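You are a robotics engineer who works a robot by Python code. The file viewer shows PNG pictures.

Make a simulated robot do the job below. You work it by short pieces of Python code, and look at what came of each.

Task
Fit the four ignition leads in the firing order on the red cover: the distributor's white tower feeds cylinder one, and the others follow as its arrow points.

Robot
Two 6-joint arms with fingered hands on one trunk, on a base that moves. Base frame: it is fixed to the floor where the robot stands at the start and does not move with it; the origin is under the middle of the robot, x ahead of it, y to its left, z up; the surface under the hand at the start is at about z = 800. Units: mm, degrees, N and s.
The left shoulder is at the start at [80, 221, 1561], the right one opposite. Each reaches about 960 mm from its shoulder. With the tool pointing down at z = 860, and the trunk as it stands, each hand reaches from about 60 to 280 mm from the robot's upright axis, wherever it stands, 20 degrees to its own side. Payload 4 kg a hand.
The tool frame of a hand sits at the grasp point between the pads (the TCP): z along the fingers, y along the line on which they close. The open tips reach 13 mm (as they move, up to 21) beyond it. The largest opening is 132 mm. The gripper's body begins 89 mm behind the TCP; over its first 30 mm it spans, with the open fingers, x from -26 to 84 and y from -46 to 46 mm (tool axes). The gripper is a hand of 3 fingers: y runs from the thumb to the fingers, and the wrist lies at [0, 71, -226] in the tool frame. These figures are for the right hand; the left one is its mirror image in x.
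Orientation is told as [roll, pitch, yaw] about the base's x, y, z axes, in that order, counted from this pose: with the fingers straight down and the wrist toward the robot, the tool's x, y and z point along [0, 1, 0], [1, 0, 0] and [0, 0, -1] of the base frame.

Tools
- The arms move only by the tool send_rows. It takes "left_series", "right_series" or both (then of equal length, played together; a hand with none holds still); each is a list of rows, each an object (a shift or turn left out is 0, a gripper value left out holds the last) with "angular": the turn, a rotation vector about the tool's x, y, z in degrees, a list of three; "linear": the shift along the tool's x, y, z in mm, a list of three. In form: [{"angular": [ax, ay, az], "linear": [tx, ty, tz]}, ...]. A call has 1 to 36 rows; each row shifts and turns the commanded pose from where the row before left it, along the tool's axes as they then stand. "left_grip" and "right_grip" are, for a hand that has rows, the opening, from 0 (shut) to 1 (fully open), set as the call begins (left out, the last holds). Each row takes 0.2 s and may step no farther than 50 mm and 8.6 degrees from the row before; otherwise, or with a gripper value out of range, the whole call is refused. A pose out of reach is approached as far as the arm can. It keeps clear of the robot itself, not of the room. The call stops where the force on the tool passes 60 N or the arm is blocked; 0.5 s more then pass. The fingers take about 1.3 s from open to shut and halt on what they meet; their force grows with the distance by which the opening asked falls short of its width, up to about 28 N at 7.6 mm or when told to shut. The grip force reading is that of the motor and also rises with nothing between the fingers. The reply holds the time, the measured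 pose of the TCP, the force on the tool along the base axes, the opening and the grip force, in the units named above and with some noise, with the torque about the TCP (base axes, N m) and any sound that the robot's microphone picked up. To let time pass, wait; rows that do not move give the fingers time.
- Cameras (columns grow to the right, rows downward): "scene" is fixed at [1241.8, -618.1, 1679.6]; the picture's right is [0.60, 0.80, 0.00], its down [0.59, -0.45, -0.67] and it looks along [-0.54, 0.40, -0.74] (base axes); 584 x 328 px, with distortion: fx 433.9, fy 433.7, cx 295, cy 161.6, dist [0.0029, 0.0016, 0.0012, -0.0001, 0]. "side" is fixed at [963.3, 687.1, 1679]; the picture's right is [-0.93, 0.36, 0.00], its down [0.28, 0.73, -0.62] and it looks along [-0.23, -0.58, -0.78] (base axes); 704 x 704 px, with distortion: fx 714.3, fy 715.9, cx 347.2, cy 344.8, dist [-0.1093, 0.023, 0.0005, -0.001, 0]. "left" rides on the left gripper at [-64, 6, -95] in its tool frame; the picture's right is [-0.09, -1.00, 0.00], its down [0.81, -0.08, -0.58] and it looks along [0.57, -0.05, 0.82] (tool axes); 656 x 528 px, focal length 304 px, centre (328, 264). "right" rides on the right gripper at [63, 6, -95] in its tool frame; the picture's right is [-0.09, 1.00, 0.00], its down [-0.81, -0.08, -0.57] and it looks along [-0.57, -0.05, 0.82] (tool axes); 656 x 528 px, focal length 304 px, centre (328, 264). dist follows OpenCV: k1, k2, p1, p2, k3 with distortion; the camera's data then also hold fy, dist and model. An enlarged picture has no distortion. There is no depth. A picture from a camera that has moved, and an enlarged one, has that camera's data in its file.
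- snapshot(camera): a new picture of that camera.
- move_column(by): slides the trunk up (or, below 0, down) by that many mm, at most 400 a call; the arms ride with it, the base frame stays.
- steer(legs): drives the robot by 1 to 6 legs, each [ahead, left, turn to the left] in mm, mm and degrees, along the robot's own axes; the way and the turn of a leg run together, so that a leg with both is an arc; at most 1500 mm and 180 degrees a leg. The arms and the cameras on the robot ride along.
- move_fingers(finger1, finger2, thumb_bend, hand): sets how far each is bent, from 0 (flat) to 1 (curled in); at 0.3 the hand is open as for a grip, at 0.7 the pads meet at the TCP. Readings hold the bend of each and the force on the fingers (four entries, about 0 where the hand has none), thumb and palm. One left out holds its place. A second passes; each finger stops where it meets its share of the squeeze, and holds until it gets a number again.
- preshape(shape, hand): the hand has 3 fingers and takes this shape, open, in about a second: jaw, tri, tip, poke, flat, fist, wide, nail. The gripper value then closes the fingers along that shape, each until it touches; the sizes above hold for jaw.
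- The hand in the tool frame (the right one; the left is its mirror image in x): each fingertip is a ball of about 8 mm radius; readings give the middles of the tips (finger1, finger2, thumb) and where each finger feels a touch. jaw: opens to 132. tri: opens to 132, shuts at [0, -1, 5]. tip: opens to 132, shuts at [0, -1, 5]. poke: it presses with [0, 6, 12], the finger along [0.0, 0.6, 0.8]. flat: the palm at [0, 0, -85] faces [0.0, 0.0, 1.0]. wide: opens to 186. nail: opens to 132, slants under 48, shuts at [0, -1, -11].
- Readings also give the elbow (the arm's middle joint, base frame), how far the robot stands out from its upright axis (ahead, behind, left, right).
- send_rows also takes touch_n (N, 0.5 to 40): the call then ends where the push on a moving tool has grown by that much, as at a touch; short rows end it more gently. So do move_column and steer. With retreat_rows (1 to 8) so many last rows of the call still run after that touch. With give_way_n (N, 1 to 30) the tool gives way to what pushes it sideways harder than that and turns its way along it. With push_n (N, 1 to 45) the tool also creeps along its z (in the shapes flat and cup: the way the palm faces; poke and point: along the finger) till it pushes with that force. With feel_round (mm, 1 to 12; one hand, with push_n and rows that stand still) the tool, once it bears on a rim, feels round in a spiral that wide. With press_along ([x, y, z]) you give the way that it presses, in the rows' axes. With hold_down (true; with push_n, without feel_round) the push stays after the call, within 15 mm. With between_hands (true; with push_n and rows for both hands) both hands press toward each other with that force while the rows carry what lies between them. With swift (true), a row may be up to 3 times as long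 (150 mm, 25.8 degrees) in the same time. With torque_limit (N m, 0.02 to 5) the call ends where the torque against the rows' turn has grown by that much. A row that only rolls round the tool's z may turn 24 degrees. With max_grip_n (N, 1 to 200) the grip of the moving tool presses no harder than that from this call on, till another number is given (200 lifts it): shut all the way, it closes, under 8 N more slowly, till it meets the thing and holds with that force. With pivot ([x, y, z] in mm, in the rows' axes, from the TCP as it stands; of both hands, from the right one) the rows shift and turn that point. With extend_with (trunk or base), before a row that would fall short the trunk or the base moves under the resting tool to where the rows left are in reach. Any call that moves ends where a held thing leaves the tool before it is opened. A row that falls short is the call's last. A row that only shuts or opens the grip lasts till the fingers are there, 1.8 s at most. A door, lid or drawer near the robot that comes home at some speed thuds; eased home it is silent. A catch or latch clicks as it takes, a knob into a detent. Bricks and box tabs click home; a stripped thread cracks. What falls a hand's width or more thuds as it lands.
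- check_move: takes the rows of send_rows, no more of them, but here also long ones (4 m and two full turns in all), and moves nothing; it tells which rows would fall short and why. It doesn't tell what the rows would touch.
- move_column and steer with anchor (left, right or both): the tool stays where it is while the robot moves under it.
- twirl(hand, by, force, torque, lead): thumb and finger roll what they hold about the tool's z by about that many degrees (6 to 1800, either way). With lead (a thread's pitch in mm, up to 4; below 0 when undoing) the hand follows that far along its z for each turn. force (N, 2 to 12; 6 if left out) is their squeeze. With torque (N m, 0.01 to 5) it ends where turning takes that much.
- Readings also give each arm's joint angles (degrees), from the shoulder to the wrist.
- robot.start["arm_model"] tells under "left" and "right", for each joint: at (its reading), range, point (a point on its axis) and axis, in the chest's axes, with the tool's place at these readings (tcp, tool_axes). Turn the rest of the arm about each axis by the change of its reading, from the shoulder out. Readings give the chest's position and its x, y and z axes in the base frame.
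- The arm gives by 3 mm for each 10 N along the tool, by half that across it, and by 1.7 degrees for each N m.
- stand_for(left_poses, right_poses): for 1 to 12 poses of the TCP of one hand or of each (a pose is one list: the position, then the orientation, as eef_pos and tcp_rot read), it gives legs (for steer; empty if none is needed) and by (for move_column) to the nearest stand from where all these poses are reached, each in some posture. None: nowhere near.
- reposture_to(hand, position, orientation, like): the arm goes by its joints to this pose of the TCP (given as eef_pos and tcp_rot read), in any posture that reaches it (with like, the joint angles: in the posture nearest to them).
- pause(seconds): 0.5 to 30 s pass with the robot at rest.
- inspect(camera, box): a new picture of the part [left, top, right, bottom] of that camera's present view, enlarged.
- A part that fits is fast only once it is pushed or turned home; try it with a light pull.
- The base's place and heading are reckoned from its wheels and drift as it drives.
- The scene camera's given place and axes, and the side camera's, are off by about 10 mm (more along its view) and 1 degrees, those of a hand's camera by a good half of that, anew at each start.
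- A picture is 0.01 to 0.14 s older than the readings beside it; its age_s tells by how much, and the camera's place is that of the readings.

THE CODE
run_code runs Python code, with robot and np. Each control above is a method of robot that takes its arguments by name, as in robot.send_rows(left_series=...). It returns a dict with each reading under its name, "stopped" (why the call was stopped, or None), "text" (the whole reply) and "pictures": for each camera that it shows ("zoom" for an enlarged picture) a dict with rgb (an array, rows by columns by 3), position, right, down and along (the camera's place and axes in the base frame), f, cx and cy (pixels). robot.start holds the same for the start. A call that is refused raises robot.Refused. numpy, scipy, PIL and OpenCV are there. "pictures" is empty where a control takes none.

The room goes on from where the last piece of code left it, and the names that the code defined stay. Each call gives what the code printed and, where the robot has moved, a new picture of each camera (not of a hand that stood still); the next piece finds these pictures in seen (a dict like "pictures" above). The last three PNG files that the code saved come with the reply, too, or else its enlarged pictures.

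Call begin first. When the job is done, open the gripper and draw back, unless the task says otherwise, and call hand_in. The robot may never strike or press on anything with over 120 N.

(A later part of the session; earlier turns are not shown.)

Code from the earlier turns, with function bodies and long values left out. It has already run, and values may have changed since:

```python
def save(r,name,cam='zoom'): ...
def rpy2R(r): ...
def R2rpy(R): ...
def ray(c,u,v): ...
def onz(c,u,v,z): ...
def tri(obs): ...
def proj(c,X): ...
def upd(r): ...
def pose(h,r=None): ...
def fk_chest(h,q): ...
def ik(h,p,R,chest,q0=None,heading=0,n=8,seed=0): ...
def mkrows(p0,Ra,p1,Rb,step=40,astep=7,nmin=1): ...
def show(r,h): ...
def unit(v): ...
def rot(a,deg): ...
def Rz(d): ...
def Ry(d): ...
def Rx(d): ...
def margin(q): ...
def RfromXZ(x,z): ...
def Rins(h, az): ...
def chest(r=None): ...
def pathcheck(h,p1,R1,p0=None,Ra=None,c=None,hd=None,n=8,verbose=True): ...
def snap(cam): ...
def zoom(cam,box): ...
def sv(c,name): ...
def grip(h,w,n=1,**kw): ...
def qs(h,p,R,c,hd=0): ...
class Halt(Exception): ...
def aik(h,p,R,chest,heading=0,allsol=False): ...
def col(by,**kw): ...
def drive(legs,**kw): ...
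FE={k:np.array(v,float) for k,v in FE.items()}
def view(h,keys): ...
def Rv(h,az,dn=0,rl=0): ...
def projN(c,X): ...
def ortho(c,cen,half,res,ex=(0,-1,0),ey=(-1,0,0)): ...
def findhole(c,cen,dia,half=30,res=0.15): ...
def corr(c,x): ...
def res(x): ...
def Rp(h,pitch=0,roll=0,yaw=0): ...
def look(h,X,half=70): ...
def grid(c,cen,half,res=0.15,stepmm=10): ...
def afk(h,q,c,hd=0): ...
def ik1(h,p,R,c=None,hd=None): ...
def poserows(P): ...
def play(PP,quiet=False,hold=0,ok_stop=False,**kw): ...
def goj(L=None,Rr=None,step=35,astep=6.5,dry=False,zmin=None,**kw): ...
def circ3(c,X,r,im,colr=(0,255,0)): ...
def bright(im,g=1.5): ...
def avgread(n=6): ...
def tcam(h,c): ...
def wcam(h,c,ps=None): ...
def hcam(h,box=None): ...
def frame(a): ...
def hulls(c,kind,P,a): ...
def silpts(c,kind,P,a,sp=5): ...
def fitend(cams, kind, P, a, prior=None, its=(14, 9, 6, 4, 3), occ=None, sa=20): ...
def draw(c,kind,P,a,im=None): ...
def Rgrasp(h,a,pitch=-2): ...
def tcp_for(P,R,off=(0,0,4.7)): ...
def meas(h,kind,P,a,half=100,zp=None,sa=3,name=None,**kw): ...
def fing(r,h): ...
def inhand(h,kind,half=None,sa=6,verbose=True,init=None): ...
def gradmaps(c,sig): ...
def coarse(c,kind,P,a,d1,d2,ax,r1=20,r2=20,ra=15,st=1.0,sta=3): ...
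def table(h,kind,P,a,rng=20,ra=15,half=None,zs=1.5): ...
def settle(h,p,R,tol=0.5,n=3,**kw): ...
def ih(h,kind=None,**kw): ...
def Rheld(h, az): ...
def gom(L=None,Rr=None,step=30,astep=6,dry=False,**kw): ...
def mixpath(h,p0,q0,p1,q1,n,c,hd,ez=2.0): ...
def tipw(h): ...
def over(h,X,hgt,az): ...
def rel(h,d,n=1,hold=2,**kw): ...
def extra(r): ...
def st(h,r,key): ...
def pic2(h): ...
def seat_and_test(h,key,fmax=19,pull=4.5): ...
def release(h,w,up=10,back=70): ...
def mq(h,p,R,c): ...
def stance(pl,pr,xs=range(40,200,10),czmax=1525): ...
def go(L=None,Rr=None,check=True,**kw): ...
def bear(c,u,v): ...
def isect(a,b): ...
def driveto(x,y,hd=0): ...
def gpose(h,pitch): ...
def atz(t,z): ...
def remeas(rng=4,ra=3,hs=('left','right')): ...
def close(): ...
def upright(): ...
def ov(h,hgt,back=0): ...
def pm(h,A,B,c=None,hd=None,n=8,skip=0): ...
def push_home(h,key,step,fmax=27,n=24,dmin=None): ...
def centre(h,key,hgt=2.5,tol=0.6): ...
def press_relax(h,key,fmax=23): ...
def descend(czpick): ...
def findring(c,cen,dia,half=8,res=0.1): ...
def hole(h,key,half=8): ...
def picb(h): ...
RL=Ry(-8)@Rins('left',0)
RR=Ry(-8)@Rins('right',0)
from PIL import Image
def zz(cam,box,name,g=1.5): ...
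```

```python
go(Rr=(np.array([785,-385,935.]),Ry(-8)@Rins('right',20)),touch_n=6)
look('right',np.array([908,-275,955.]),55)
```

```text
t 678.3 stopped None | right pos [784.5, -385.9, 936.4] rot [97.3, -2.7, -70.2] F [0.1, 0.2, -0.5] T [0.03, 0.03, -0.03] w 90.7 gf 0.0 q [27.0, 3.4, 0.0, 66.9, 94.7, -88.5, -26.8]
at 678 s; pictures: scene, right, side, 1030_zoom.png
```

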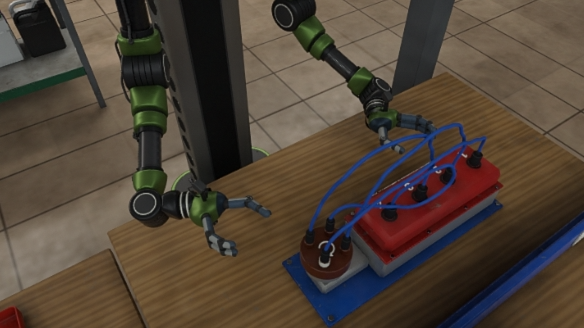

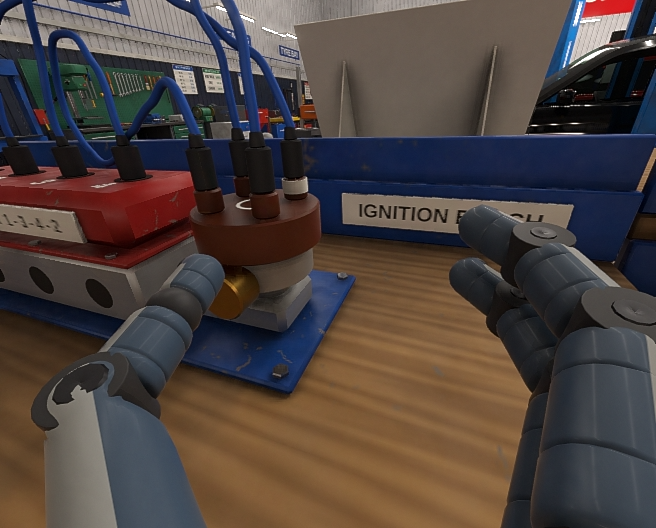

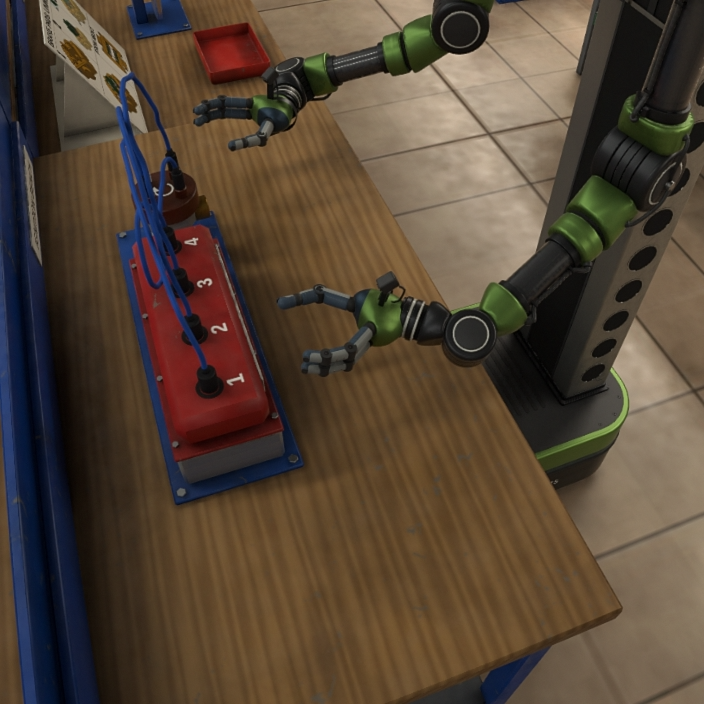

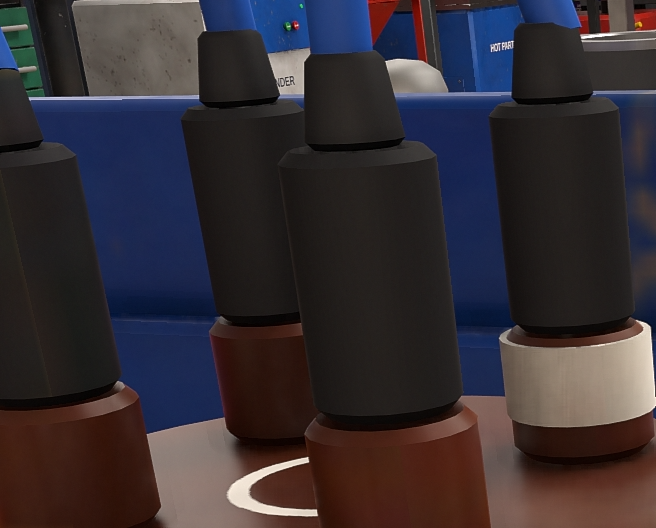

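```python
go(L=(np.array([760,100,1000.]),RL),Rr=(np.array([760,-370,1000.]),Ry(-8)@Rins('right',14)),quiet=True,touch_n=8)
go(L=(np.array([735,90,1030.]),Rins('left',0)),Rr=(np.array([735,-340,1030.]),Rins('right',14)),touch_n=8)
upd(robot.send_rows(left_series=[{}]*4,right_series=[{}]*4,left_grip=1,right_grip=1))
col(110)
robot.pause(seconds=2)
zz('scene',[285,110,505,286],'tr_scene.png',1.2)
zz('side',[40,60,300,420],'tr_side.png',1.2)
```

```text
t 684.6 stopped None | left pos [736.0, 91.3, 1030.0] rot [-89.9, 0.0, 90.0] F [0.9, -0.6, -0.3] T [0.01, -0.01, -0.04] w 92.6 gf 0.0 q [18.5, -19.0, 0.0, 108.9, 90.0, -58.8, -0.1]
t 684.6 stopped None | right pos [735.4, -340.4, 1030.1] rot [90.1, 0.1, -76.1] F [-0.7, -0.6, -0.4] T [0.01, 0.0, -0.02] w 90.7 gf 0.0 q [21.0, -14.9, 0.0, 105.8, 89.9, -74.8, 0.9]
col None [188.5, -142.4, 1545.3] [735.9, 90.3, 1139.2] [737.4, -341.2, 1140.1]
at 690 s; pictures: scene, right, left, side, tr_scene.png, tr_side.png
```

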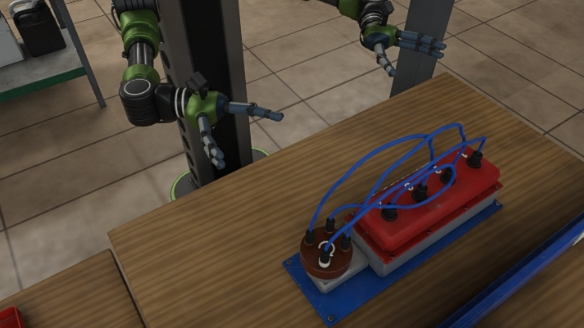

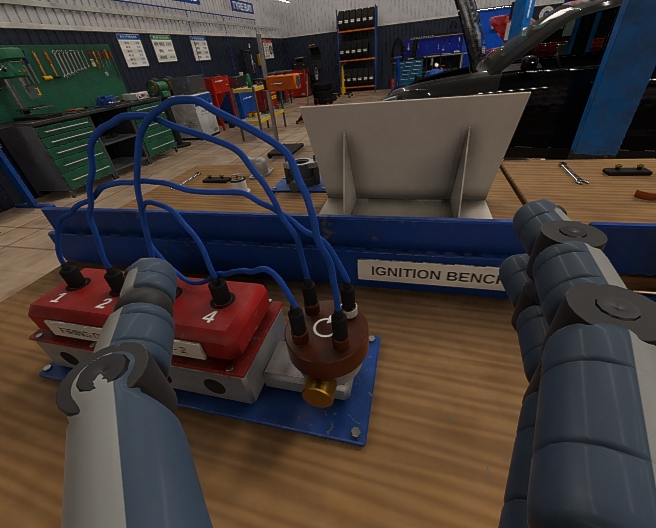

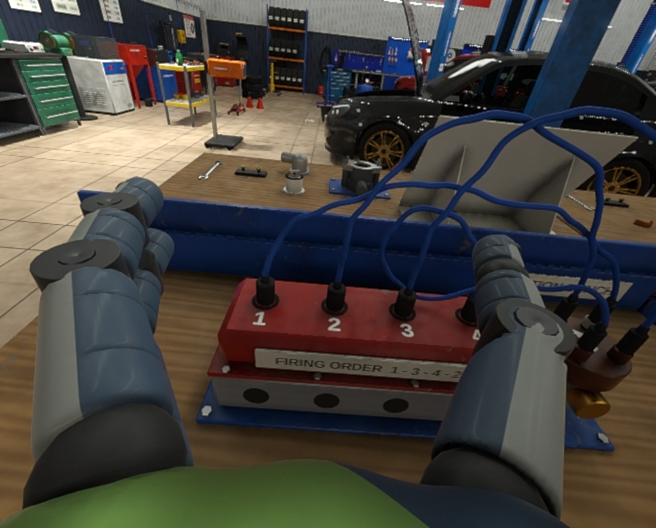

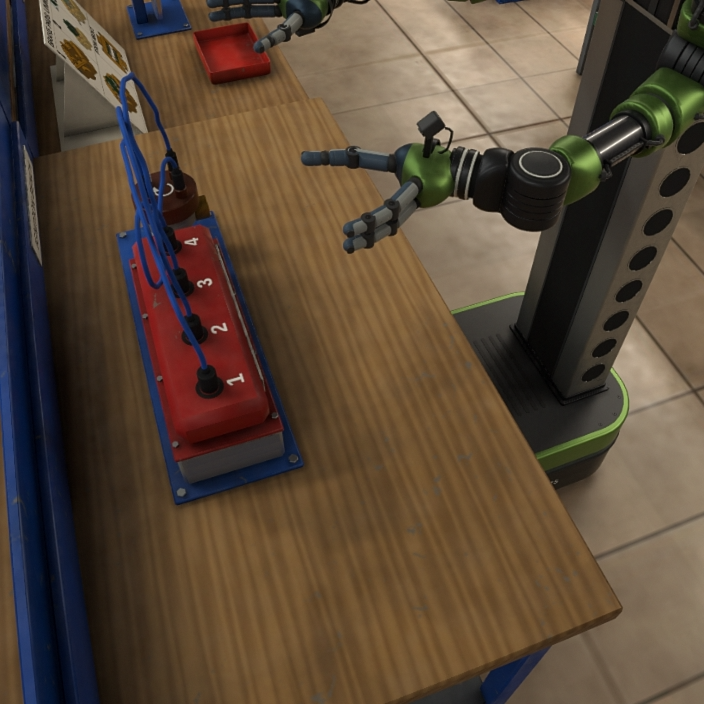

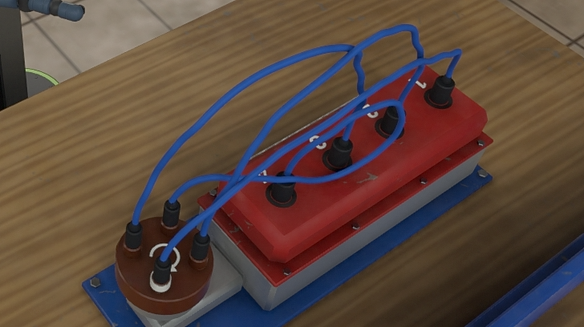

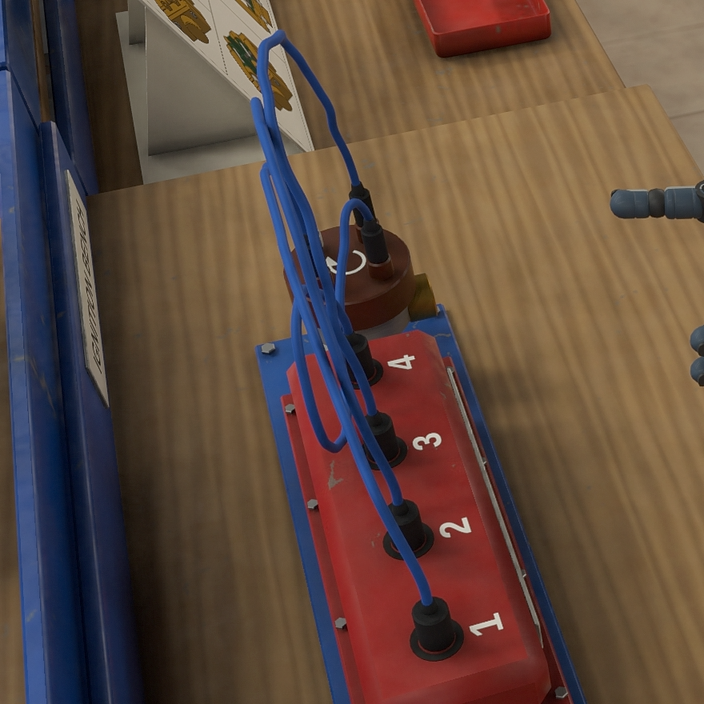

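Request:
hand_in()

```text
Handed in.
```

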